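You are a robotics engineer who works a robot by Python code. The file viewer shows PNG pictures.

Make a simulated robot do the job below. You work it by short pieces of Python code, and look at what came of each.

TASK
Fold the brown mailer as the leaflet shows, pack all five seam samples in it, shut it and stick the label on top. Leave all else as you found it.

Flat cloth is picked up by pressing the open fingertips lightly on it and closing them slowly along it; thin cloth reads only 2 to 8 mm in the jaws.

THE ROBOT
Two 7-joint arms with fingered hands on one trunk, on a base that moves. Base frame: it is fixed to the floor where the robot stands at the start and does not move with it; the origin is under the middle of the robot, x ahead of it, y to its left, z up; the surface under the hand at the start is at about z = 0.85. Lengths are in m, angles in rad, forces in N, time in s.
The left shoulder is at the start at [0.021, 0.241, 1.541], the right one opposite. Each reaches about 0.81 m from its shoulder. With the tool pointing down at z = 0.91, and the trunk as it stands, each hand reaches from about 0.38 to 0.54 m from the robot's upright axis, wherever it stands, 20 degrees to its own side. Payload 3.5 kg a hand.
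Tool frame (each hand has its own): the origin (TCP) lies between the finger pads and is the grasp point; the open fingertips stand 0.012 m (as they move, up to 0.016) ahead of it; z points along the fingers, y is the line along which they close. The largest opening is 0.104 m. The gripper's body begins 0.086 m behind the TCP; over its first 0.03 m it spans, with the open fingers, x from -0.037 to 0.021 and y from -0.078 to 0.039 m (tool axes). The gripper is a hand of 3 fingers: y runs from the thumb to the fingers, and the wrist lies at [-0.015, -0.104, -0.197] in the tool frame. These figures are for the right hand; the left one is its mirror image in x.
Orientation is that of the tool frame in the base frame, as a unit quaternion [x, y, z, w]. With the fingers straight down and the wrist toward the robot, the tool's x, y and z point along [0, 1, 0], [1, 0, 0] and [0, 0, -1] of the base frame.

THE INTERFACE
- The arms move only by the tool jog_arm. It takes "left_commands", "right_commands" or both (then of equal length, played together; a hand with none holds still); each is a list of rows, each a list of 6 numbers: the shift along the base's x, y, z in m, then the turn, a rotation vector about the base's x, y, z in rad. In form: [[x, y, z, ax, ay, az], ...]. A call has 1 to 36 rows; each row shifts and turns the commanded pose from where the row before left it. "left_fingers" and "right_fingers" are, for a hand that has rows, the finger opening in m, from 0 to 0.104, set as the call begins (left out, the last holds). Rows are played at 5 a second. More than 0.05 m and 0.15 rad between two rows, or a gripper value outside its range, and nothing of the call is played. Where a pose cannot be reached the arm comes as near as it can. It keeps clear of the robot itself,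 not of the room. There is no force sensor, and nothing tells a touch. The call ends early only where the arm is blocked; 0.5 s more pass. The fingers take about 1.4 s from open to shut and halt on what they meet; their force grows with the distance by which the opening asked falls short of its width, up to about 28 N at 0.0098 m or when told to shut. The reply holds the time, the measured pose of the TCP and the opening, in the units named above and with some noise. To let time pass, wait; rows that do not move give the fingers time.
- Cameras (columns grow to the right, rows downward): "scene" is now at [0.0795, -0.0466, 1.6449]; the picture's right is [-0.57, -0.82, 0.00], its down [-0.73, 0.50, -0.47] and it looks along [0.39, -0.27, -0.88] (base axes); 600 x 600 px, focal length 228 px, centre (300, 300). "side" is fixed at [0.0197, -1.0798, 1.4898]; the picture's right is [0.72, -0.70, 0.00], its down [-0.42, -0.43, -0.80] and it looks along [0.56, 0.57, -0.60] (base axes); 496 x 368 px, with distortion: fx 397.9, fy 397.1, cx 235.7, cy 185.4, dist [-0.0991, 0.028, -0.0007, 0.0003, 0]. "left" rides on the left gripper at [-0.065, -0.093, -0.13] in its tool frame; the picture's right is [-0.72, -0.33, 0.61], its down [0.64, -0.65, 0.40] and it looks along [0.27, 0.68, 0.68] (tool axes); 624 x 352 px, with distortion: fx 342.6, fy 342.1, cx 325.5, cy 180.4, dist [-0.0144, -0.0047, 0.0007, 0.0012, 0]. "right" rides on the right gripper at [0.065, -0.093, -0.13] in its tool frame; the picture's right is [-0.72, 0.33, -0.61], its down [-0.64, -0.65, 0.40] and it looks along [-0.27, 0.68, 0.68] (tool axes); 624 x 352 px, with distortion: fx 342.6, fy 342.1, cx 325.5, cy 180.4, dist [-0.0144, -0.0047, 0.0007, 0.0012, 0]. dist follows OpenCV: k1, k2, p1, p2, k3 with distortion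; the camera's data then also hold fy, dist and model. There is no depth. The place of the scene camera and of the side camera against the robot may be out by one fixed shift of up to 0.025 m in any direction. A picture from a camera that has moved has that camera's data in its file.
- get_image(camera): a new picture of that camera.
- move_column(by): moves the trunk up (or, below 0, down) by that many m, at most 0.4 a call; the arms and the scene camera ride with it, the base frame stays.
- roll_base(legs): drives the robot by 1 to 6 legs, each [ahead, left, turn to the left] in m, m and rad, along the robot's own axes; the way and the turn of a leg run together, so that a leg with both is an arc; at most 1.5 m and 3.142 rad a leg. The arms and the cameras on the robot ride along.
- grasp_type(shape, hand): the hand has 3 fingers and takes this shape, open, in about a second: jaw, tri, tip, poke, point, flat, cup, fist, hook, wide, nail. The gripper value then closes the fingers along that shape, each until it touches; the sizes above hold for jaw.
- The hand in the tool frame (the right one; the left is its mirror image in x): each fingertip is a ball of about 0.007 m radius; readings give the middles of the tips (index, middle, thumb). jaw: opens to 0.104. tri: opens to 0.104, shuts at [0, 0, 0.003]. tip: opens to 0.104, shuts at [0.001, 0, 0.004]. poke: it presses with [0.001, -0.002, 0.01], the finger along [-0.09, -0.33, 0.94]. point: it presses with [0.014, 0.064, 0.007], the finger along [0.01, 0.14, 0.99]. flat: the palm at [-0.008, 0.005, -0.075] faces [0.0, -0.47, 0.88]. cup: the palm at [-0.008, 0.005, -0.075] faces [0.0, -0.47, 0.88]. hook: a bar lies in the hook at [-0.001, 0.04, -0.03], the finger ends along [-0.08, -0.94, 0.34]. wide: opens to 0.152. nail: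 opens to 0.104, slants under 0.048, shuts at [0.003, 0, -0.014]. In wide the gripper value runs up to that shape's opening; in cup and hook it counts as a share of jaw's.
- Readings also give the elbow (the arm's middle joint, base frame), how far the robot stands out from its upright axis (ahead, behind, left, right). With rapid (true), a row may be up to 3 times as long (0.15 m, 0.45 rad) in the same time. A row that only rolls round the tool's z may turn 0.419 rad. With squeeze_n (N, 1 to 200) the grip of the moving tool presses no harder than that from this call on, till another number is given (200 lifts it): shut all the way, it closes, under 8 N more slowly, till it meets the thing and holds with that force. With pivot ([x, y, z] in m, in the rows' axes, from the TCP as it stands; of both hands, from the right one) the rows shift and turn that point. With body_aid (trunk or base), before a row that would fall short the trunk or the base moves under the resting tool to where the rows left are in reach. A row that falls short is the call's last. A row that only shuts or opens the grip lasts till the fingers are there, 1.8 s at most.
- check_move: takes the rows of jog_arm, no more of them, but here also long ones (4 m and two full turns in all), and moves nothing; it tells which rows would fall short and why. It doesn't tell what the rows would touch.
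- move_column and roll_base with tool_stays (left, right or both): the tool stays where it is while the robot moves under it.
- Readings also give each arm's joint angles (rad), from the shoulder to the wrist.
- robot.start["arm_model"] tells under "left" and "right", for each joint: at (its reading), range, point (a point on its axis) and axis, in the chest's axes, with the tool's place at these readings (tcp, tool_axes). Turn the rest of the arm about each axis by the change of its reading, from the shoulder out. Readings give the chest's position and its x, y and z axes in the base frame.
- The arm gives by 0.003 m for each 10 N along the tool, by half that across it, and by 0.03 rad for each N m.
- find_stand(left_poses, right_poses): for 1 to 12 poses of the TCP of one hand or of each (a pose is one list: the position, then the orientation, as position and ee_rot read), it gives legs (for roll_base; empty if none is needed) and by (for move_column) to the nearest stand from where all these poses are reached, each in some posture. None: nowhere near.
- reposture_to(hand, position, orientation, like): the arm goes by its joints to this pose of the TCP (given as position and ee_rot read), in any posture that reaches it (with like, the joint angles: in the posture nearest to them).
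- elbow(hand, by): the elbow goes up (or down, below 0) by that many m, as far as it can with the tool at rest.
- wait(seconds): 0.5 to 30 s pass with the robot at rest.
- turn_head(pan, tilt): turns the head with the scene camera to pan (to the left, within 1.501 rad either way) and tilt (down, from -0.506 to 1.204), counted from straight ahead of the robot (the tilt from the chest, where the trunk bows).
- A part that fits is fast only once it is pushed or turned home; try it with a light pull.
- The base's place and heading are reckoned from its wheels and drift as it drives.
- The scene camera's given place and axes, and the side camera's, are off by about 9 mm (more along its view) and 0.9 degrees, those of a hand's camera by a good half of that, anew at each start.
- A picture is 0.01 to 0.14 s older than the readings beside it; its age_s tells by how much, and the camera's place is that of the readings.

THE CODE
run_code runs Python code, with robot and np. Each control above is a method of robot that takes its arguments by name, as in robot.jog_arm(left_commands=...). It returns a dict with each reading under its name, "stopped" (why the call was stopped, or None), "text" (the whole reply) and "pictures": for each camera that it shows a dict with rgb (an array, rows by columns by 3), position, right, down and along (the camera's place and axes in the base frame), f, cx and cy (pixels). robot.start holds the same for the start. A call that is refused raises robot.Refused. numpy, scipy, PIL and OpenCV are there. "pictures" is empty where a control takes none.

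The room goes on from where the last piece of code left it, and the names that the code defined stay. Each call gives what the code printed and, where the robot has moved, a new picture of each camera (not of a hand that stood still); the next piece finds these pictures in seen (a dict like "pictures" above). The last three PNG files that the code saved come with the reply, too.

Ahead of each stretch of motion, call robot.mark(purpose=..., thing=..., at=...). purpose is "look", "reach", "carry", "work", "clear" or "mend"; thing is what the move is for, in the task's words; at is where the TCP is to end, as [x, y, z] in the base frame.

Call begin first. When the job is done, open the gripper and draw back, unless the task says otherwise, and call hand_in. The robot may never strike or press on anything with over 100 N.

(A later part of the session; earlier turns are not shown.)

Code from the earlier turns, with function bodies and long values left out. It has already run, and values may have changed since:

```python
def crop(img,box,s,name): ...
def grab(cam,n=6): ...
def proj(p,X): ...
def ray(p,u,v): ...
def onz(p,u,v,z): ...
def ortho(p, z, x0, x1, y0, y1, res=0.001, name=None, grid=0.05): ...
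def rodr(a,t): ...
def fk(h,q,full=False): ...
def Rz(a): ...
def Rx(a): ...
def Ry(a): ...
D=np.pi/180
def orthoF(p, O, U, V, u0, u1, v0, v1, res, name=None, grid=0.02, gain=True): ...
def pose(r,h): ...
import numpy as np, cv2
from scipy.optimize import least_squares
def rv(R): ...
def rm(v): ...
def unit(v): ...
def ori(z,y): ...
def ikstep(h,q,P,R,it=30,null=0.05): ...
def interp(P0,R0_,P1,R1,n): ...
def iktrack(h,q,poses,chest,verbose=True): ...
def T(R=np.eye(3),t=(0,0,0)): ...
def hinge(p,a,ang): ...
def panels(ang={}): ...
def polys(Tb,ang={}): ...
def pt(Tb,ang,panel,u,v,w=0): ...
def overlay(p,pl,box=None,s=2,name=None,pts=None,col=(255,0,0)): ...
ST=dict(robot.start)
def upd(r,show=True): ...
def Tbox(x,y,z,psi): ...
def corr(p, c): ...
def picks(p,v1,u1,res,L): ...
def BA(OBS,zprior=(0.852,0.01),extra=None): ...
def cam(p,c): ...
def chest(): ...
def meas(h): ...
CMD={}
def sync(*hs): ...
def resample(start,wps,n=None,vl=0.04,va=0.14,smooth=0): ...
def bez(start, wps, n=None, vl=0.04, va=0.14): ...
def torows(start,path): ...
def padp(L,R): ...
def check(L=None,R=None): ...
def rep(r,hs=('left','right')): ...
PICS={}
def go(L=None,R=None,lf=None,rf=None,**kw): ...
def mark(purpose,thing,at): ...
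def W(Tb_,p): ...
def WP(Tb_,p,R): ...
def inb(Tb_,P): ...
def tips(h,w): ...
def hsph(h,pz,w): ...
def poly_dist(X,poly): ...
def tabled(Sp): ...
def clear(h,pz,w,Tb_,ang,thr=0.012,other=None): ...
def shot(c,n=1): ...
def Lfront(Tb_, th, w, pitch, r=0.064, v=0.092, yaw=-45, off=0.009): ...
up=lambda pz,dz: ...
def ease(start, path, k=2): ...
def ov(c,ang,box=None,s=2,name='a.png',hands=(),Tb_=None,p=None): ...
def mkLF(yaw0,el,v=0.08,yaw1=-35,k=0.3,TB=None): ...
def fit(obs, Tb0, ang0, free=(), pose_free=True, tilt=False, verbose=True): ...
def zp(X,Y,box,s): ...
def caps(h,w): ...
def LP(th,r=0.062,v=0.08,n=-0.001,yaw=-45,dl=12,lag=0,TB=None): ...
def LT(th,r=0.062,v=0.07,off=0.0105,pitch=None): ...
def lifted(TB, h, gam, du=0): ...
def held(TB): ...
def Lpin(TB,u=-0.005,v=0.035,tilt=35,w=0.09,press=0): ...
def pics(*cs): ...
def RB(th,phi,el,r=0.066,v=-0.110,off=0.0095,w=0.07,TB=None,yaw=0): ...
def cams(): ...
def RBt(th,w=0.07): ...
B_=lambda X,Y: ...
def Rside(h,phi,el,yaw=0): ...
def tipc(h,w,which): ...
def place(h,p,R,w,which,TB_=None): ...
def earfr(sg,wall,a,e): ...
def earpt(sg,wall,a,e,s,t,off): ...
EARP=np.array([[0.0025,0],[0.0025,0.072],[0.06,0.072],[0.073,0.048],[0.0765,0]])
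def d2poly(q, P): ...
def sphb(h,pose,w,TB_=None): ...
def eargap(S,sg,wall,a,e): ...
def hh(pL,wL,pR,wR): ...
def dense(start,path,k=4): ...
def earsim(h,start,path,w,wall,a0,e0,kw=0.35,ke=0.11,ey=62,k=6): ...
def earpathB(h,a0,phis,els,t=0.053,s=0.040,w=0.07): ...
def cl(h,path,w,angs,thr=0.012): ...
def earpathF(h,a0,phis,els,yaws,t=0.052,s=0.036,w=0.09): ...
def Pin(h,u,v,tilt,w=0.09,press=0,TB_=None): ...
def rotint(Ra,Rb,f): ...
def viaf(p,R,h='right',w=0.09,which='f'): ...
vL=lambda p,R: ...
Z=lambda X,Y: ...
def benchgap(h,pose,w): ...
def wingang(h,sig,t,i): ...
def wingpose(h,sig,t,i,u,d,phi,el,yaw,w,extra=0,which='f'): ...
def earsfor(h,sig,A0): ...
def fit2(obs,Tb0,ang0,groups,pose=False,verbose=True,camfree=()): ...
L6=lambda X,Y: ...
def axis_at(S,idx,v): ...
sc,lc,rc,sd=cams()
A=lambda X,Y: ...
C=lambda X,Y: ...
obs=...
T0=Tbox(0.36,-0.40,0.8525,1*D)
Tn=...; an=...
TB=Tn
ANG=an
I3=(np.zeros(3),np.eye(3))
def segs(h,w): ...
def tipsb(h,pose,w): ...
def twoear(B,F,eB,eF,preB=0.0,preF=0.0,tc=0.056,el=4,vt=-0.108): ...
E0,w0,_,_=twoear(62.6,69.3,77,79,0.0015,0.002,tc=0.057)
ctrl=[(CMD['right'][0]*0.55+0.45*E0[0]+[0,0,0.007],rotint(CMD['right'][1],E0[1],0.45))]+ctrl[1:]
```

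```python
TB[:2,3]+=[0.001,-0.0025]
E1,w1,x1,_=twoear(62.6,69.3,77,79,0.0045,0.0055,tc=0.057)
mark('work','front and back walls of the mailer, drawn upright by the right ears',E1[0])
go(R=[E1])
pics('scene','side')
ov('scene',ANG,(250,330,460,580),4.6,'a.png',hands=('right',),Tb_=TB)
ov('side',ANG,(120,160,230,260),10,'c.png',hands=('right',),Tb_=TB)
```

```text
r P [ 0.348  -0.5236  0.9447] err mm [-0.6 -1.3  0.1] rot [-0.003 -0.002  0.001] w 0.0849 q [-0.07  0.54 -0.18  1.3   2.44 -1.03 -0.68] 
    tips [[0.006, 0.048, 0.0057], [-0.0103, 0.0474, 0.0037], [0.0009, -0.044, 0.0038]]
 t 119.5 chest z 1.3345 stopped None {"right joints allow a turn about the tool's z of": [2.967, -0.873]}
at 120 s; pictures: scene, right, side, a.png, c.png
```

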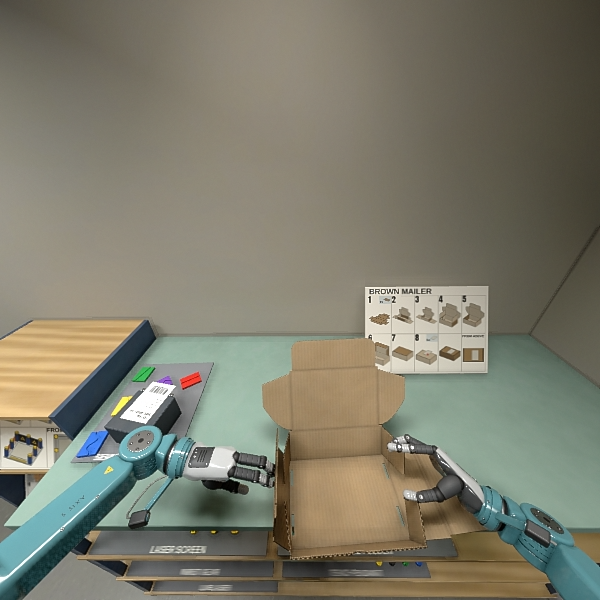

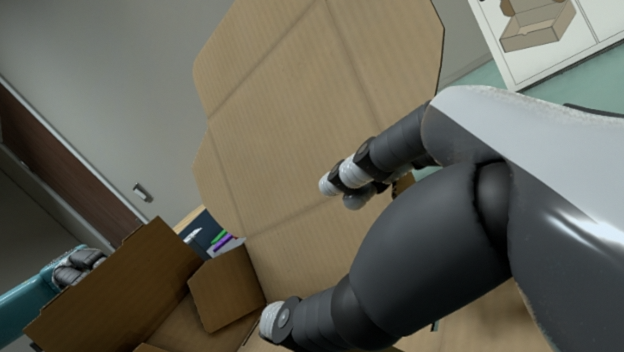

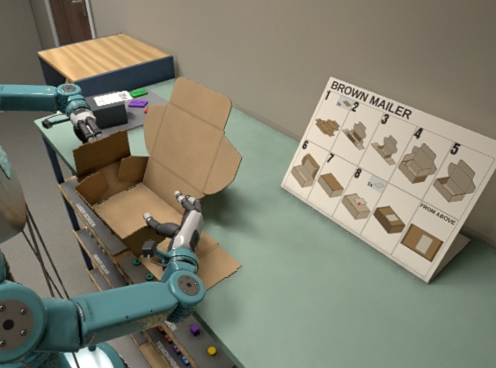

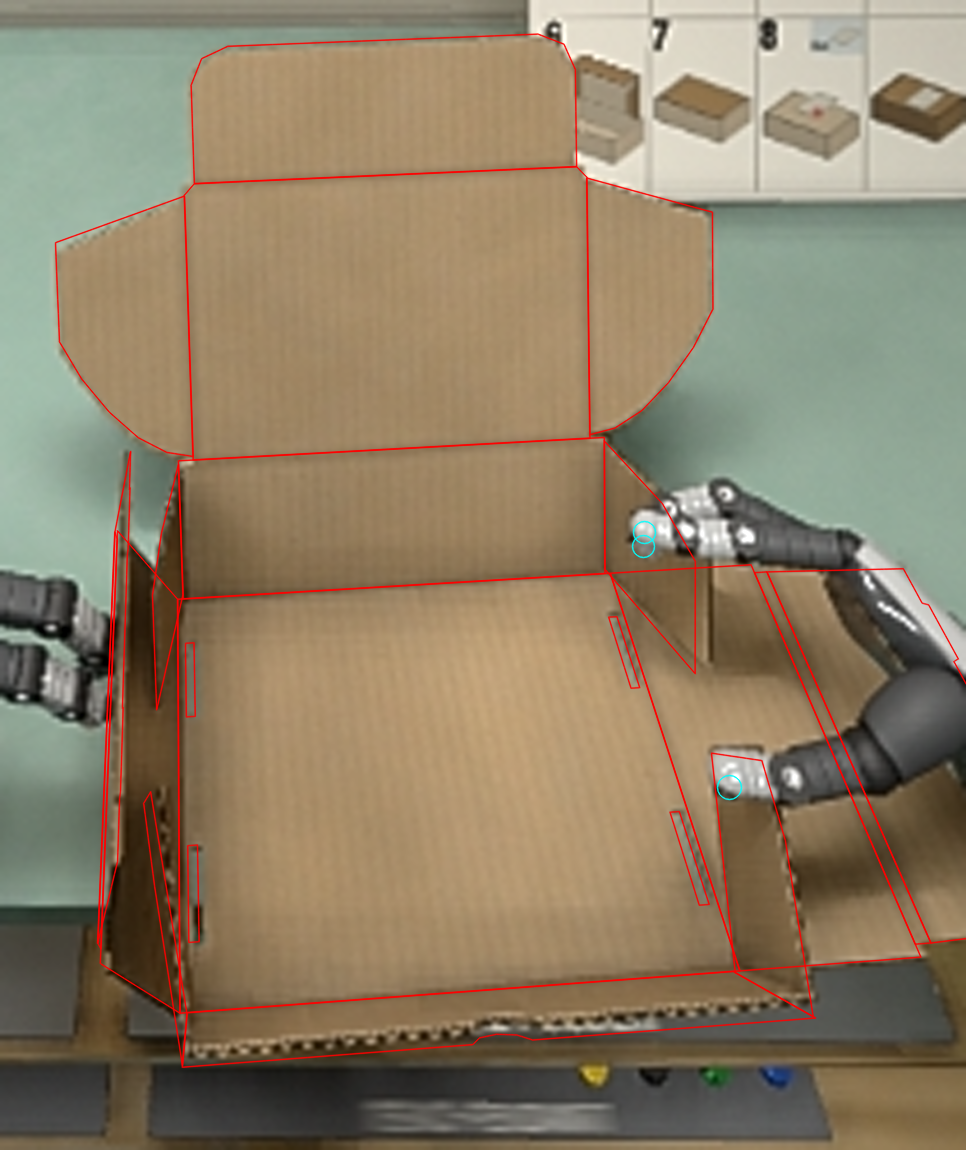

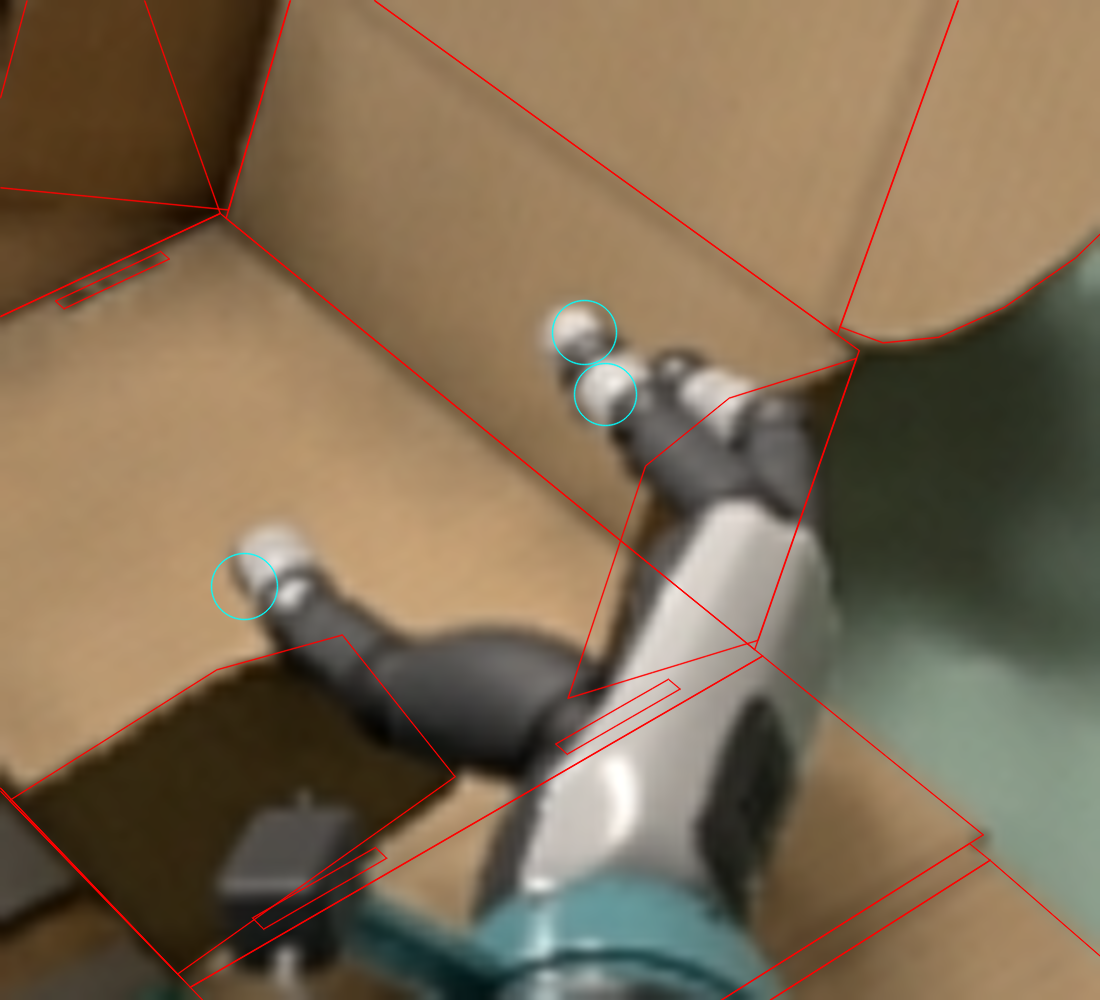

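```python
E2,w2,x2,_=twoear(76,79,74,79,0.004,0.0045,tc=0.056); print(w2,x2)
p=dense(CMD['right'],[E2],3)+[E2]
go(R=p,rf=float(w2))
pics('scene','side')
a=dict(ANG,B=76,F=79,eBR=74)
ov('scene',a,(250,330,460,580),4.6,'a.png',hands=('right',),Tb_=TB)
ov('side',a,(120,160,230,260),10,'c.png',hands=('right',),Tb_=TB)
```

```text
0.029439935516418353 [-1.71614486e-03  8.65657076e-02  9.36728089e+00  2.94399355e-02]
 r P [ 0.3464 -0.5236  0.9408] err mm [ 1.3 -1.4  1.7] rot [-0.002 -0.006  0.002] w 0.0258 q [-0.06  0.52 -0.17  1.26  2.44 -1.08 -0.73] 
    tips [[0.0063, 0.0229, 0.0044], [-0.0106, 0.0238, 0.0051], [0.0027, -0.0185, 0.0027]]
 t 120.9 chest z 1.3346 stopped None {"right joints allow a turn about the tool's z of": [3.142, -0.698]}
at 121 s; pictures: scene, right, side, a.png, c.png
```

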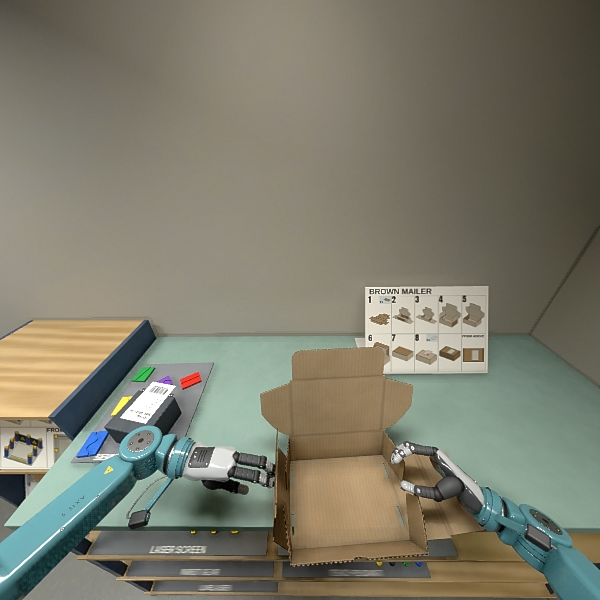

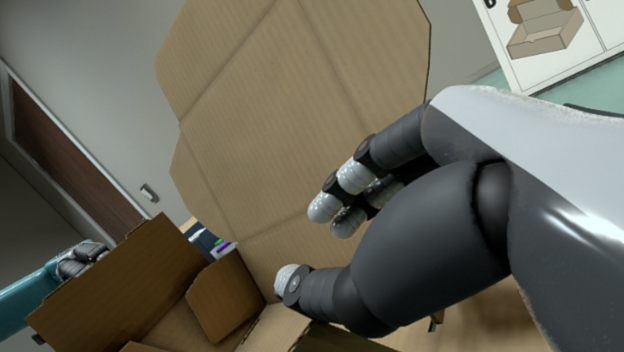

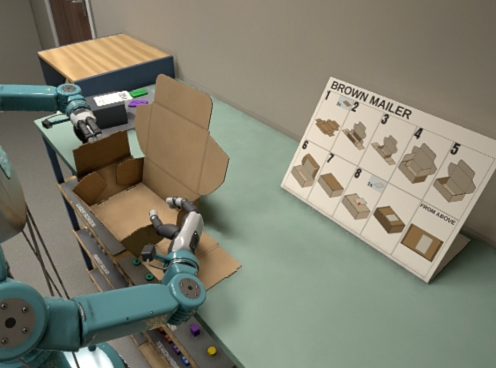

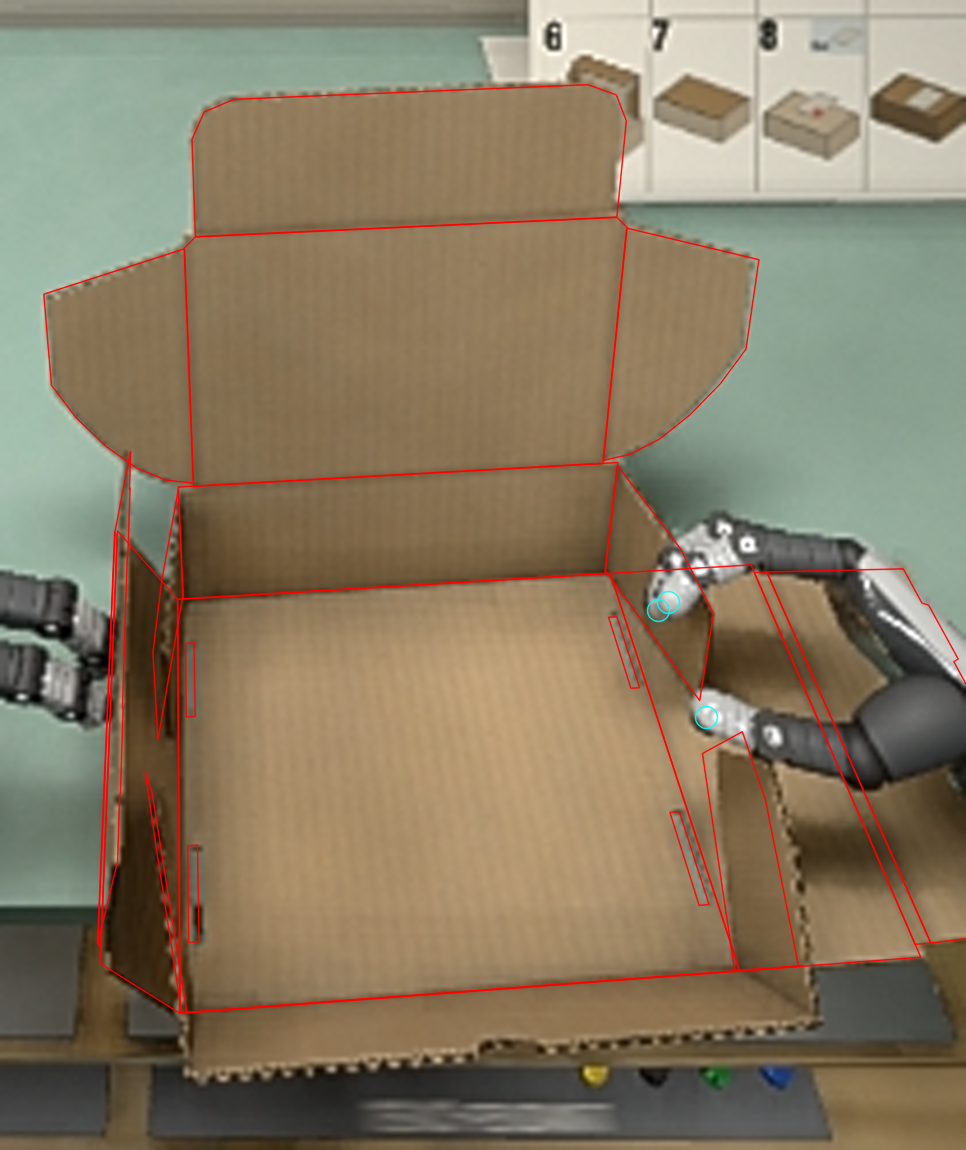

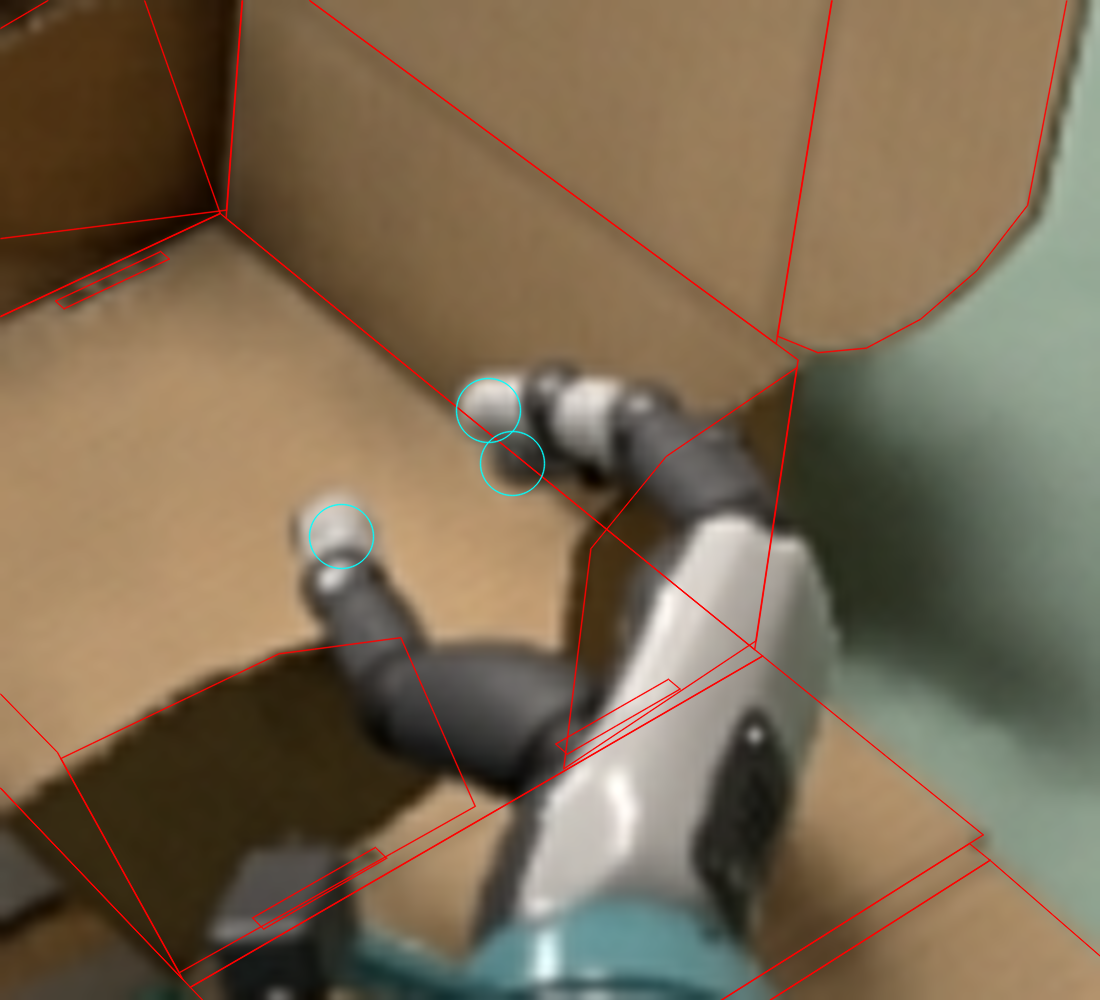

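```python
pics(); sc,lc,rc,sd=cams()
A=lambda X,Y: zp(X,Y,(250,330),4.6); C=lambda X,Y: zp(X,Y,(120,160),10)
obs=[(sc,A(46,297),'dL',(0.279,0.1775)),(sc,A(757,260),'dR',(0.279,-0.1775)),(sc,A(195,233),'lid',(0.3075,0.103)),(sc,A(617,214),'lid',(0.3075,-0.103)),(sc,A(180,484),'B',(0.156,0.1165)),(sc,A(619,460),'B',(0.156,-0.1165)),(sc,A(187,1076),'F',(-0.156,0.1165)),(sc,A(820,1022),'F',(-0.156,-0.1165)),(sc,A(903,568),'iR',(0.071,-0.282)),(sc,A(709,692),'eBR',(0.08,-0.1885)),(sc,A(738,968),'base',(-0.0775,-0.1165)),(sc,A(200,940),'base',(-0.0565,0.1133)),(sc,A(197,846),'base',(-0.0245,0.1133)),(sc,A(719,757),'eFR',(-0.08,-0.1885)),(sc,A(790,840),'eFR',((-0.154,-0.1165),(-0.1505,-0.1645))),(sc,A(130,455),'iL',(0.071,0.282)),(sc,A(107,965),'iL',(-0.071,0.282)),(sc,A(173,735),'eBL',(0.08,0.1885)),(sc,A(160,800),'eFL',(-0.1375,0.1885)),
(sd,C(575,545),'eBR',(0.1375,-0.1885)),(sd,C(800,365),'B',(0.156,-0.1165)),(sd,C(225,220),'base',(0.0775,0.1165)),(sd,C(985,838),'sR',(0.0775,-0.199)),(sd,C(195,680),'eFR',(-0.1505,-0.1645))]
Tn,an=fit2(obs,TB,dict(ANG,B=76,F=67),['B','lid','F','eBR','eFR','eBL','eFL','sL',('tL','iL')],pose=True)
TB=Tn; ANG=an
pz=meas('right')
print([inb(TB,pz[0]+pz[1]@np.array(t)).round(4) for t in ST['right_fingertips']])
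S=sphb('right',pz,0.029); _,im,it=segs('right',0.029)
print(S[im[-12:]].round(4)); print(S[it[-12:]].round(4))
for wall,k in (('B','eBR'),('F','eFR')):
    print(wall,[earpt(-1,wall,ANG[wall],ANG[k],*c,0.001).round(4) for c in EARP[2:]])
ov('right',ANG,(200,150,480,352),4.4,'b.png',hands=('right',),Tb_=TB)
p=cam(PICS['scene'],'scene'); overlay(p,None,(380,430,470,520),12,'a.png',[np.r_[W(TB,s[:3]),s[3]] for s in S[np.r_[im[::2],it[::2]]]])
```

```text
pos [ 0.3498 -0.4115  0.8525] yaw -1.6 {'B': 74.9, 'lid': 0.1, 'F': 68.2, 'eBR': 73.5, 'eFR': 78.2, 'eBL': 85.2, 'eFL': 82.9, 'sL': 56.9, "('tL', 'iL')": 25.6} cam [] res [ 1.   0.8  0.7  0.3  0.2  0.1  0.4  0.5  0.4  1.8  0.9  1.   0.5  0.7
  0.3  2.5 19.7  0.9  0.9  2.5  0.7  0.2  0.1  1.9]
[array([ 0.0213, -0.1071,  0.098 ]), array([ 0.025 , -0.1076,  0.0815]), array([-0.0189, -0.1095,  0.0877])]
[[ 0.0474 -0.1448  0.0876  0.009 ]
 [ 0.0474 -0.1448  0.0876  0.009 ]
 [ 0.0451 -0.1401  0.0869  0.0088]
 [ 0.0427 -0.1353  0.0861  0.0086]
 [ 0.0404 -0.1306  0.0854  0.0084]
 [ 0.038  -0.1259  0.0847  0.0082]
 [ 0.0357 -0.1212  0.0839  0.008 ]
 [ 0.0357 -0.1212  0.0839  0.008 ]
 [ 0.0325 -0.118   0.0831  0.0078]
 [ 0.0292 -0.1147  0.0823  0.0075]
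 [ 0.026  -0.1114  0.0816  0.0072]
 [ 0.0228 -0.1081  0.0808  0.007 ]]
[[-0.0375 -0.1595  0.0873  0.012 ]
 [-0.0375 -0.1595  0.0873  0.011 ]
 [-0.0366 -0.1538  0.0868  0.0107]
 [-0.0356 -0.1481  0.0862  0.0105]
 [-0.0347 -0.1424  0.0856  0.0102]
 [-0.0337 -0.1367  0.085   0.01  ]
 [-0.0327 -0.131   0.0844  0.0098]
 [-0.0318 -0.1253  0.0838  0.0095]
 [-0.0318 -0.1253  0.0838  0.009 ]
 [-0.0287 -0.12    0.084   0.0087]
 [-0.0256 -0.1147  0.0841  0.0083]
 [-0.0225 -0.1095  0.0843  0.008 ]]
B [array([ 0.0267, -0.1379,  0.0758]), array([ 0.0523, -0.1311,  0.0824]), array([ 0.0976, -0.1175,  0.0738])]
F [array([-0.0346, -0.1322,  0.0818]), array([-0.0612, -0.1273,  0.0852]), array([-0.1061, -0.1175,  0.0709])]
at 121 s; pictures: b.png, a.png
```

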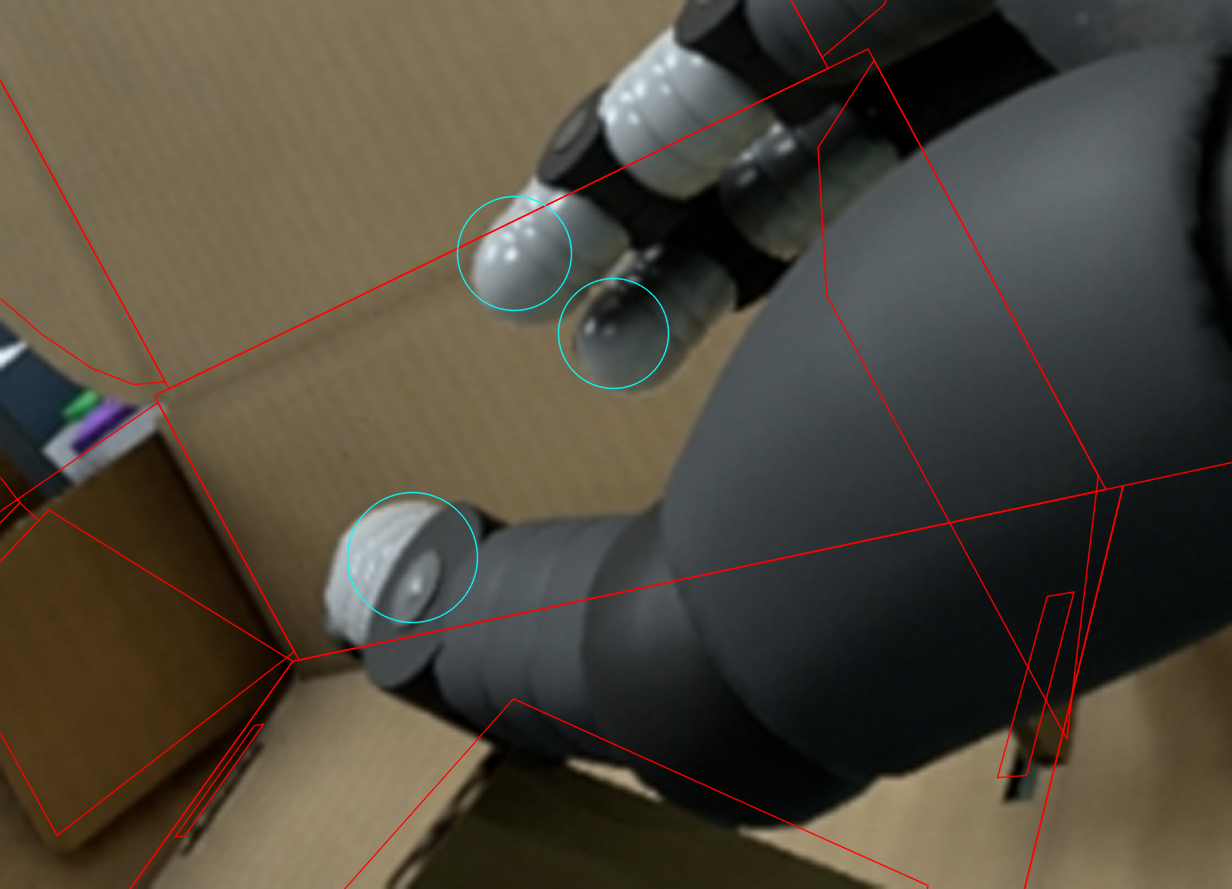

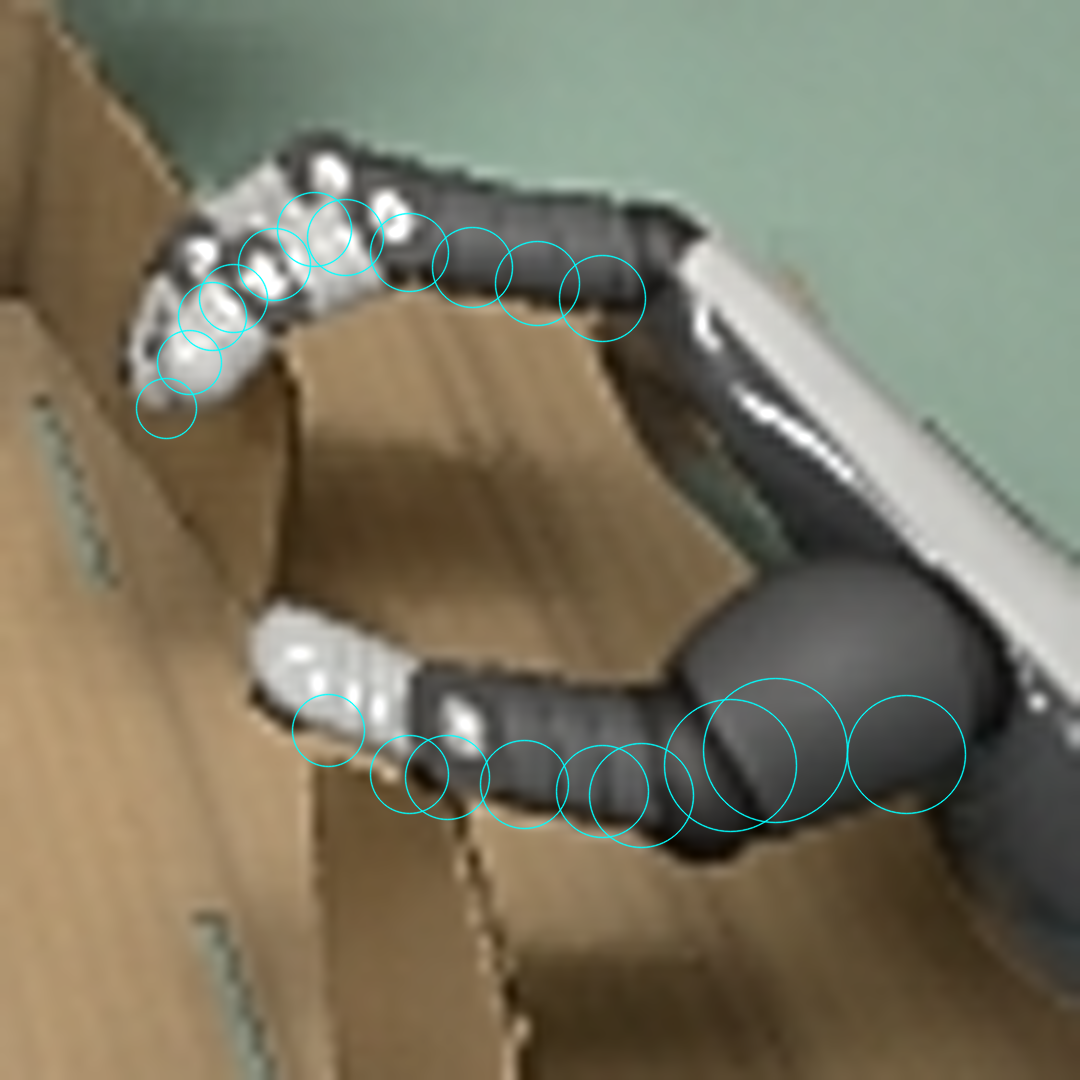

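```python
ANG.update(sL=68,tL=15,iL=15)
def bymid(u,wz,phi,el,w,vt=-0.112,vc=-0.132):
    pz=WP(TB,np.array([0,vt,0.09]),Rside('right',phi,el)); S=sphb('right',pz,w); _,im,it=segs('right',w)
    m=axis_at(S,im,vc); d=np.array([u-m[0],0,wz-m[2]]); t=axis_at(S,it,vc)[:3]+d
    return (pz[0]+TB[:3,:3]@d,pz[1]),t
S=sphb('right',CMD['right'],0.0294); m0=axis_at(S,segs('right',0.0294)[1],-0.132); print('cmd mid',m0.round(4),inb(TB,CMD['right'][0]))
p=[]
for u,wz,phi,el in [(m0[0]-0.001,m0[2]-0.0005,91.5,4.5),(m0[0]-0.006,m0[2]-0.002,84,5),(m0[0]-0.013,m0[2]-0.0055,80,5.5),(m0[0]-0.0185,m0[2]-0.0085,79,6)]:
    pz,t=bymid(u,wz,phi,el,0.035); p.append(pz); print(t.round(4),inb(TB,pz[0]).round(4))
if check(R=p):
    mark('mend','front and back walls of the mailer (thumb slid off the front ear)',p[-1][0]); go(R=p,rf=0.035)
    pics()
    a=dict(ANG,B=86)
    ov('scene',a,(250,330,460,580),4.6,'a.png',hands=('right',),Tb_=TB)
    ov('side',a,(120,160,230,260),10,'c.png',hands=('right',),Tb_=TB)
    ov('right',a,(200,100,480,352),4,'b.png',hands=('right',),Tb_=TB)
```

```text
cmd mid [ 0.0405 -0.132   0.0838  0.0085] [-0.00153271 -0.11079308  0.08656571]
[-0.0384 -0.132   0.0927] [-0.0028 -0.112   0.0917]
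[-0.0413 -0.132   0.1014] [-0.0059 -0.112   0.0954]
[-0.0466 -0.132   0.1031] [-0.0115 -0.112   0.0945]
[-0.0516 -0.132   0.1014] [-0.0166 -0.112   0.092 ]
check(4 rows/1): every row is in reach
 r P [ 0.3295 -0.5236  0.9445] err mm [-0.5 -0.6 -0. ] rot [-0.    -0.003  0.002] w 0.0354 q [-0.19  0.71 -0.25  1.56  2.37 -0.76 -0.3 ] 
    tips [[0.0058, 0.0229, 0.0053], [-0.0104, 0.0239, 0.0031], [-0.0007, -0.024, 0.0021]]
 t 122.5 chest z 1.3345 stopped None {"right joints allow a turn about the tool's z of": [2.793, -1.222]}
at 122 s; pictures: scene, right, side, a.png, c.png, b.png
```

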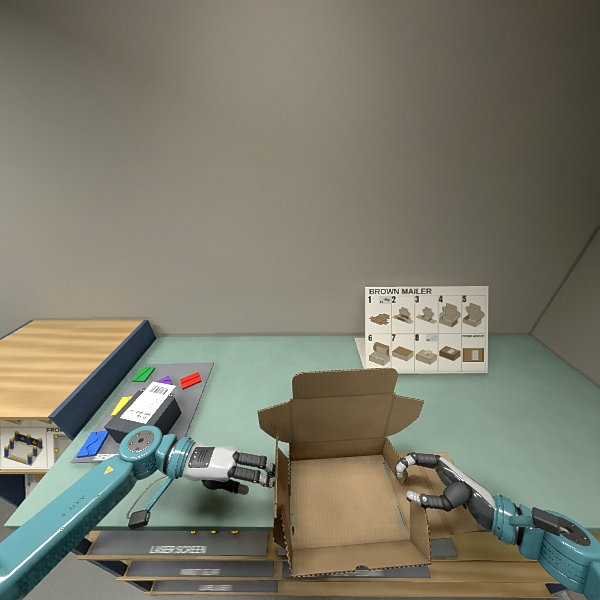

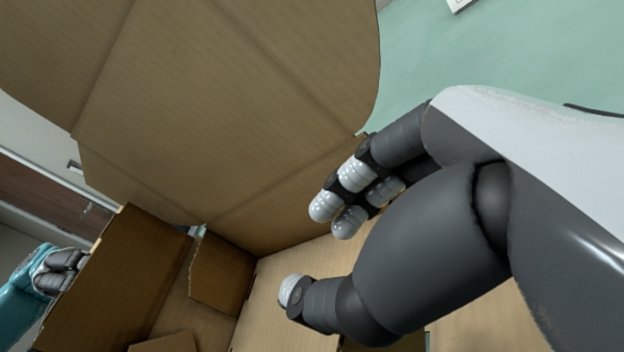

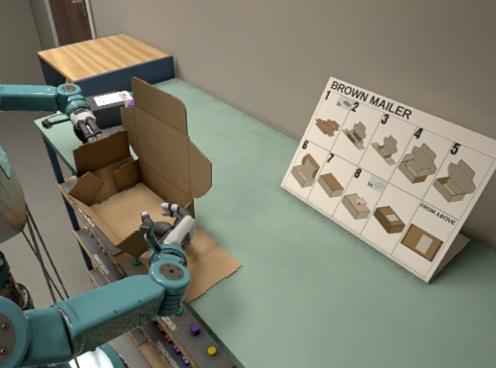

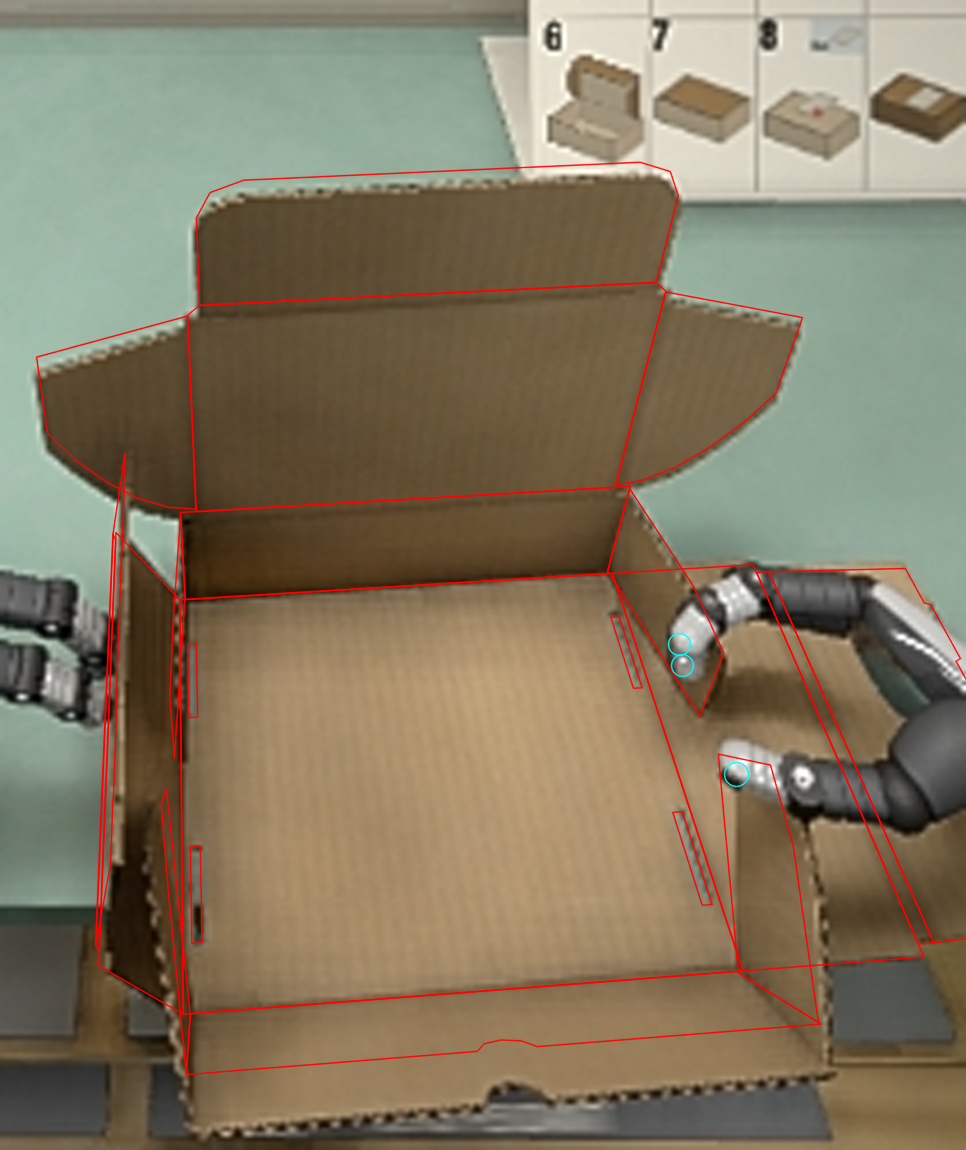

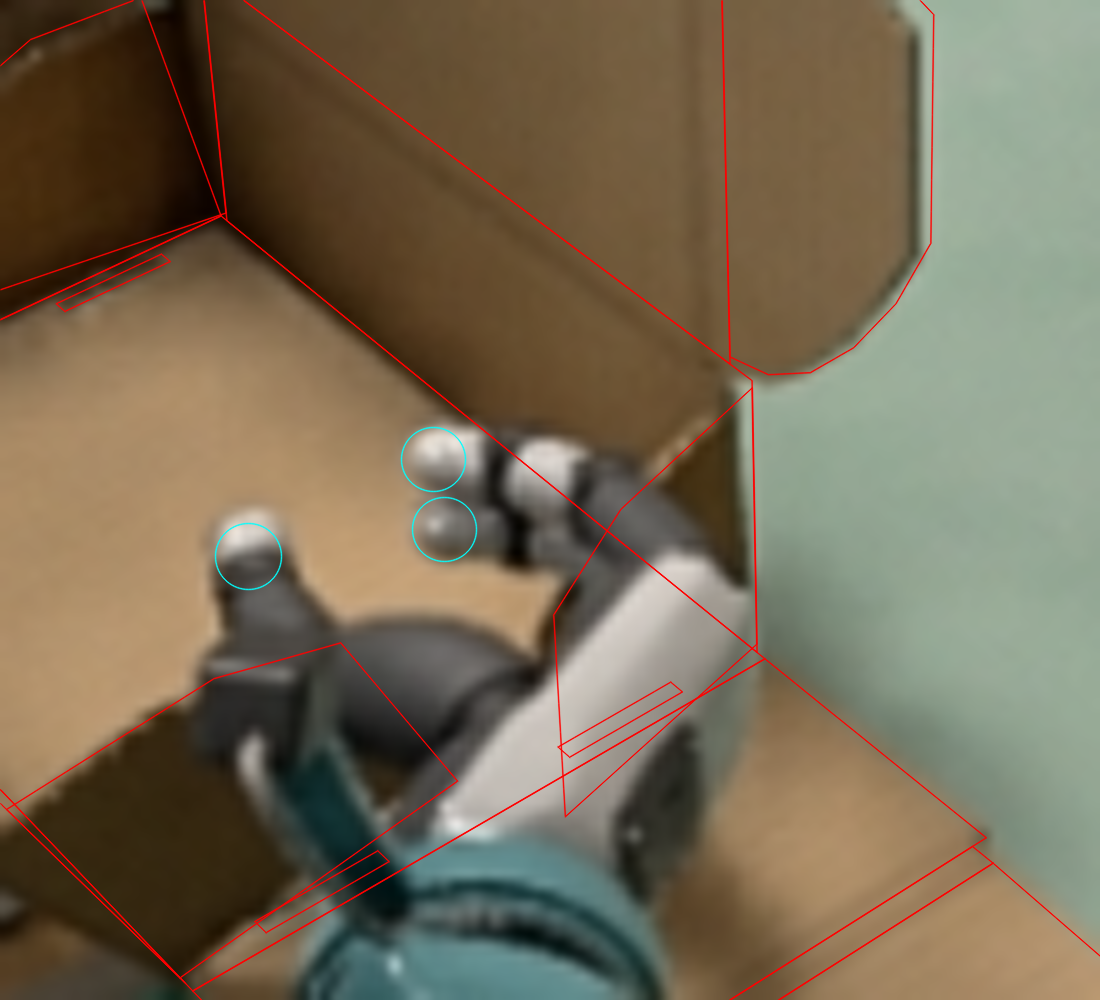

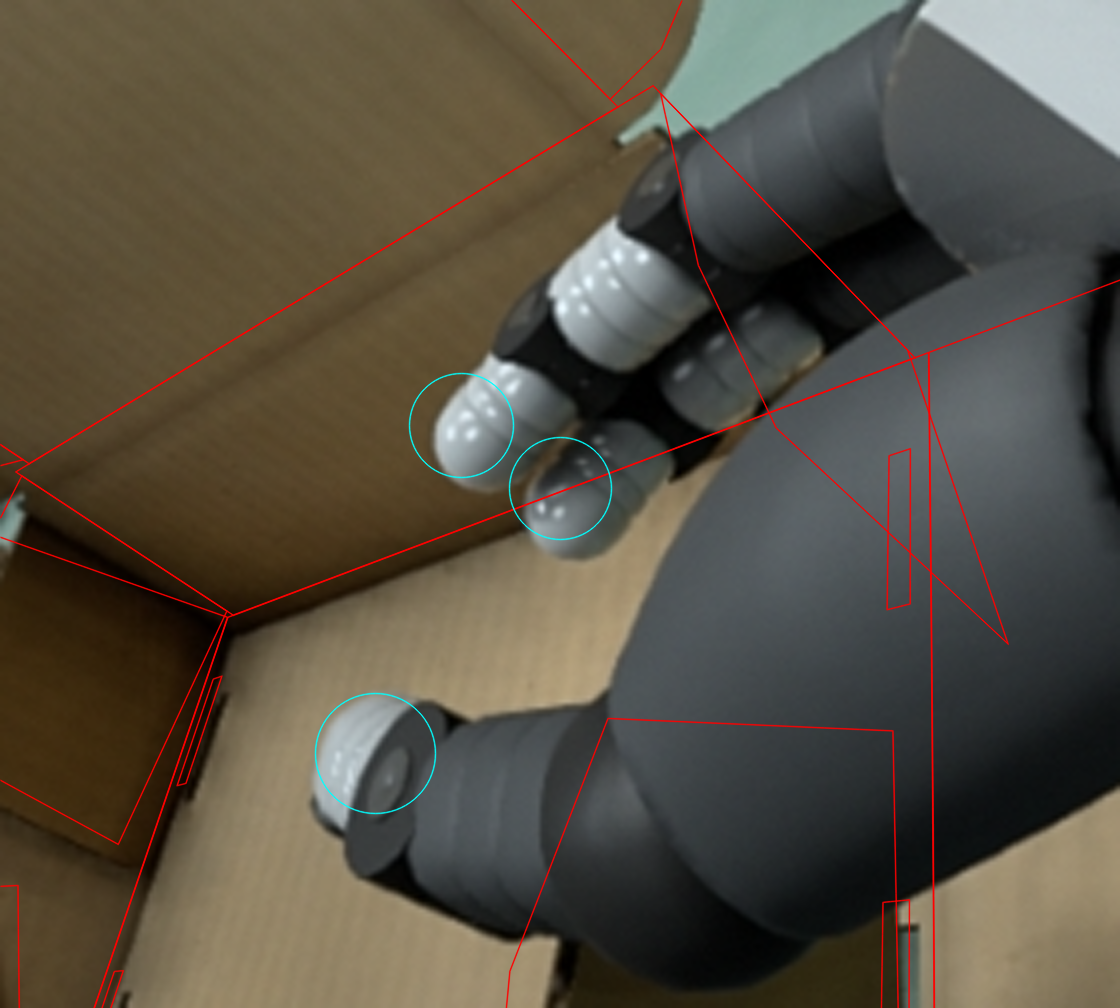

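```python
sc,lc,rc,sd=cams()
A=lambda X,Y: zp(X,Y,(250,330),4.6)
obs=[(sc,A(39,375),'dL',(0.279,0.1775)),(sc,A(803,326),'dR',(0.279,-0.1775)),(sc,A(182,519),'B',(0.156,0.1165)),(sc,A(631,492),'B',(0.156,-0.1165)),(sc,A(195,1136),'F',(-0.156,0.1165)),(sc,A(832,1075),'F',(-0.156,-0.1165)),(sc,A(905,569),'iR',(0.071,-0.282)),(sc,A(701,716),'eBR',(0.08,-0.1885)),(sc,A(741,970),'base',(-0.0775,-0.1165)),(sc,A(198,942),'base',(-0.0565,0.1133)),(sc,A(196,847),'base',(-0.0245,0.1133)),(sc,A(737,790),'eFR',((-0.08,-0.1885),(-0.08,-0.1165))),(sc,A(818,890),'eFR',((-0.154,-0.1165),(-0.1505,-0.1645))),(sc,A(148,860),'eFL',((-0.1375,0.1885),(-0.1505,0.1645)))]
Tn,an=fit2(obs,TB,dict(ANG,B=87,F=57),['B','lid','F','eBR','eFR','eFL'],pose=False)
ANG=an
mN=axis_at(sphb('right',CMD['right'],0.035),segs('right',0.035)[1],-0.132); print(mN)
def thumb_on(F,eF,tc,pre,um,wm,el=7,bias=0.002):
    s0=0.0765-tc*0.0035/0.048
    c=earpt(-1,'F',F,eF,s0+0.0093,tc+0.0007,0.001)
    def res(x):
        pz,t=bymid(um,wm,x[0],el,x[1]); return [t[0]+bias-c[0],t[2]-c[2]+pre]
    s=least_squares(res,[90,0.06],x_scale=[1,0.01],bounds=([50,0],[130,0.104]))
    return bymid(um,wm,s.x[0],el,s.x[1])[0],s.x[1],s.x[0]
F0=ANG['F']
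G1,wg,ph=thumb_on(F0,78,0.039,0.003,mN[0]+0.002,mN[2]+0.0003); print(wg,ph)
for F_ in (70,80,87): print(F_,thumb_on(F_,78,0.041,0.005,mN[0]+0.002,mN[2])[1:])
p=[]
for f,phi in [(0.25,79),(0.55,79),(0.85,80),(1,82),(1,(82+ph)/2+1),(1,ph)]:
    ww=0.035+f*(wg-0.035); pz,t=bymid(mN[0]+0.002*f,mN[2]+0.0003,phi,6+f,ww); p.append(pz); print(t.round(4),clear('right',pz,ww,TB,ANG,0.012))
if check(R=p):
    go(R=p,rf=float(wg)); pics()
    ov('scene',ANG,(250,330,460,600),4.4,'a.png',hands=('right',),Tb_=TB)
    ov('side',ANG,(100,160,230,280),8,'c.png',hands=('right',),Tb_=TB)
```

```text
pos [ 0.3498 -0.4115  0.8525] yaw -1.6 {'B': 88.3, 'lid': -0.9, 'F': 58.0, 'eBR': 72.0, 'eFR': 75.8, 'eFL': 78.7} cam [] res [1.7 1.3 0.5 0.3 2.  0.9 0.2 0.2 1.2 0.4 0.4 0.1 0.1 0. ]
[ 0.02196429 -0.132       0.07531819  0.00838828]
0.0954537371796233 89.5317486732509
70 (np.float64(0.06175602829273294), np.float64(90.01467785495961))
80 (np.float64(0.03504211794852424), np.float64(92.35414423305143))
87 (np.float64(0.020367123625264376), np.float64(95.95996845134641))
[-0.0604 -0.132   0.1035] {'eBR': '-1(y46,z-19)', 'eFR': '6(y-40,z-19)'}
[-0.0702 -0.132   0.1055] {'eBR': '-2(y52,z-20)', 'eFR': '8(y-45,z-15)'}
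[-0.0813 -0.132   0.1058] {'eBR': '-1(y58,z-21)', 'eFR': '9(y-51,z-16)'}
[-0.0879 -0.132   0.1029] {'eBR': '-1(y61,z-17)', 'eFR': '10(y-54,z-17)'}
[-0.0899 -0.132   0.0934] {'eBR': '-1(y61,z-17)', 'eFR': '2(y-54,z-17)'}
[-0.0907 -0.132   0.0878] {'eBR': '-1(y61,z-22)', 'eFR': '-1(y-54,z-12)'}
check(6 rows/1): every row is in reach
 r P [ 0.3083 -0.5224  0.9366] err mm [-1.2 -0.  -0.6] rot [-0.    -0.004  0.005] w 0.0932 q [-0.24  0.62 -0.17  1.49  2.4  -0.9  -0.57] 
    tips [[0.0065, 0.0551, 0.0036], [-0.0119, 0.0546, 0.0041], [0.0004, -0.0542, 0.003]]
 t 124.2 chest z 1.335 stopped None {"right joints allow a turn about the tool's z of": [3.142, -1.222]}
at 124 s; pictures: scene, right, side, a.png, c.png
```

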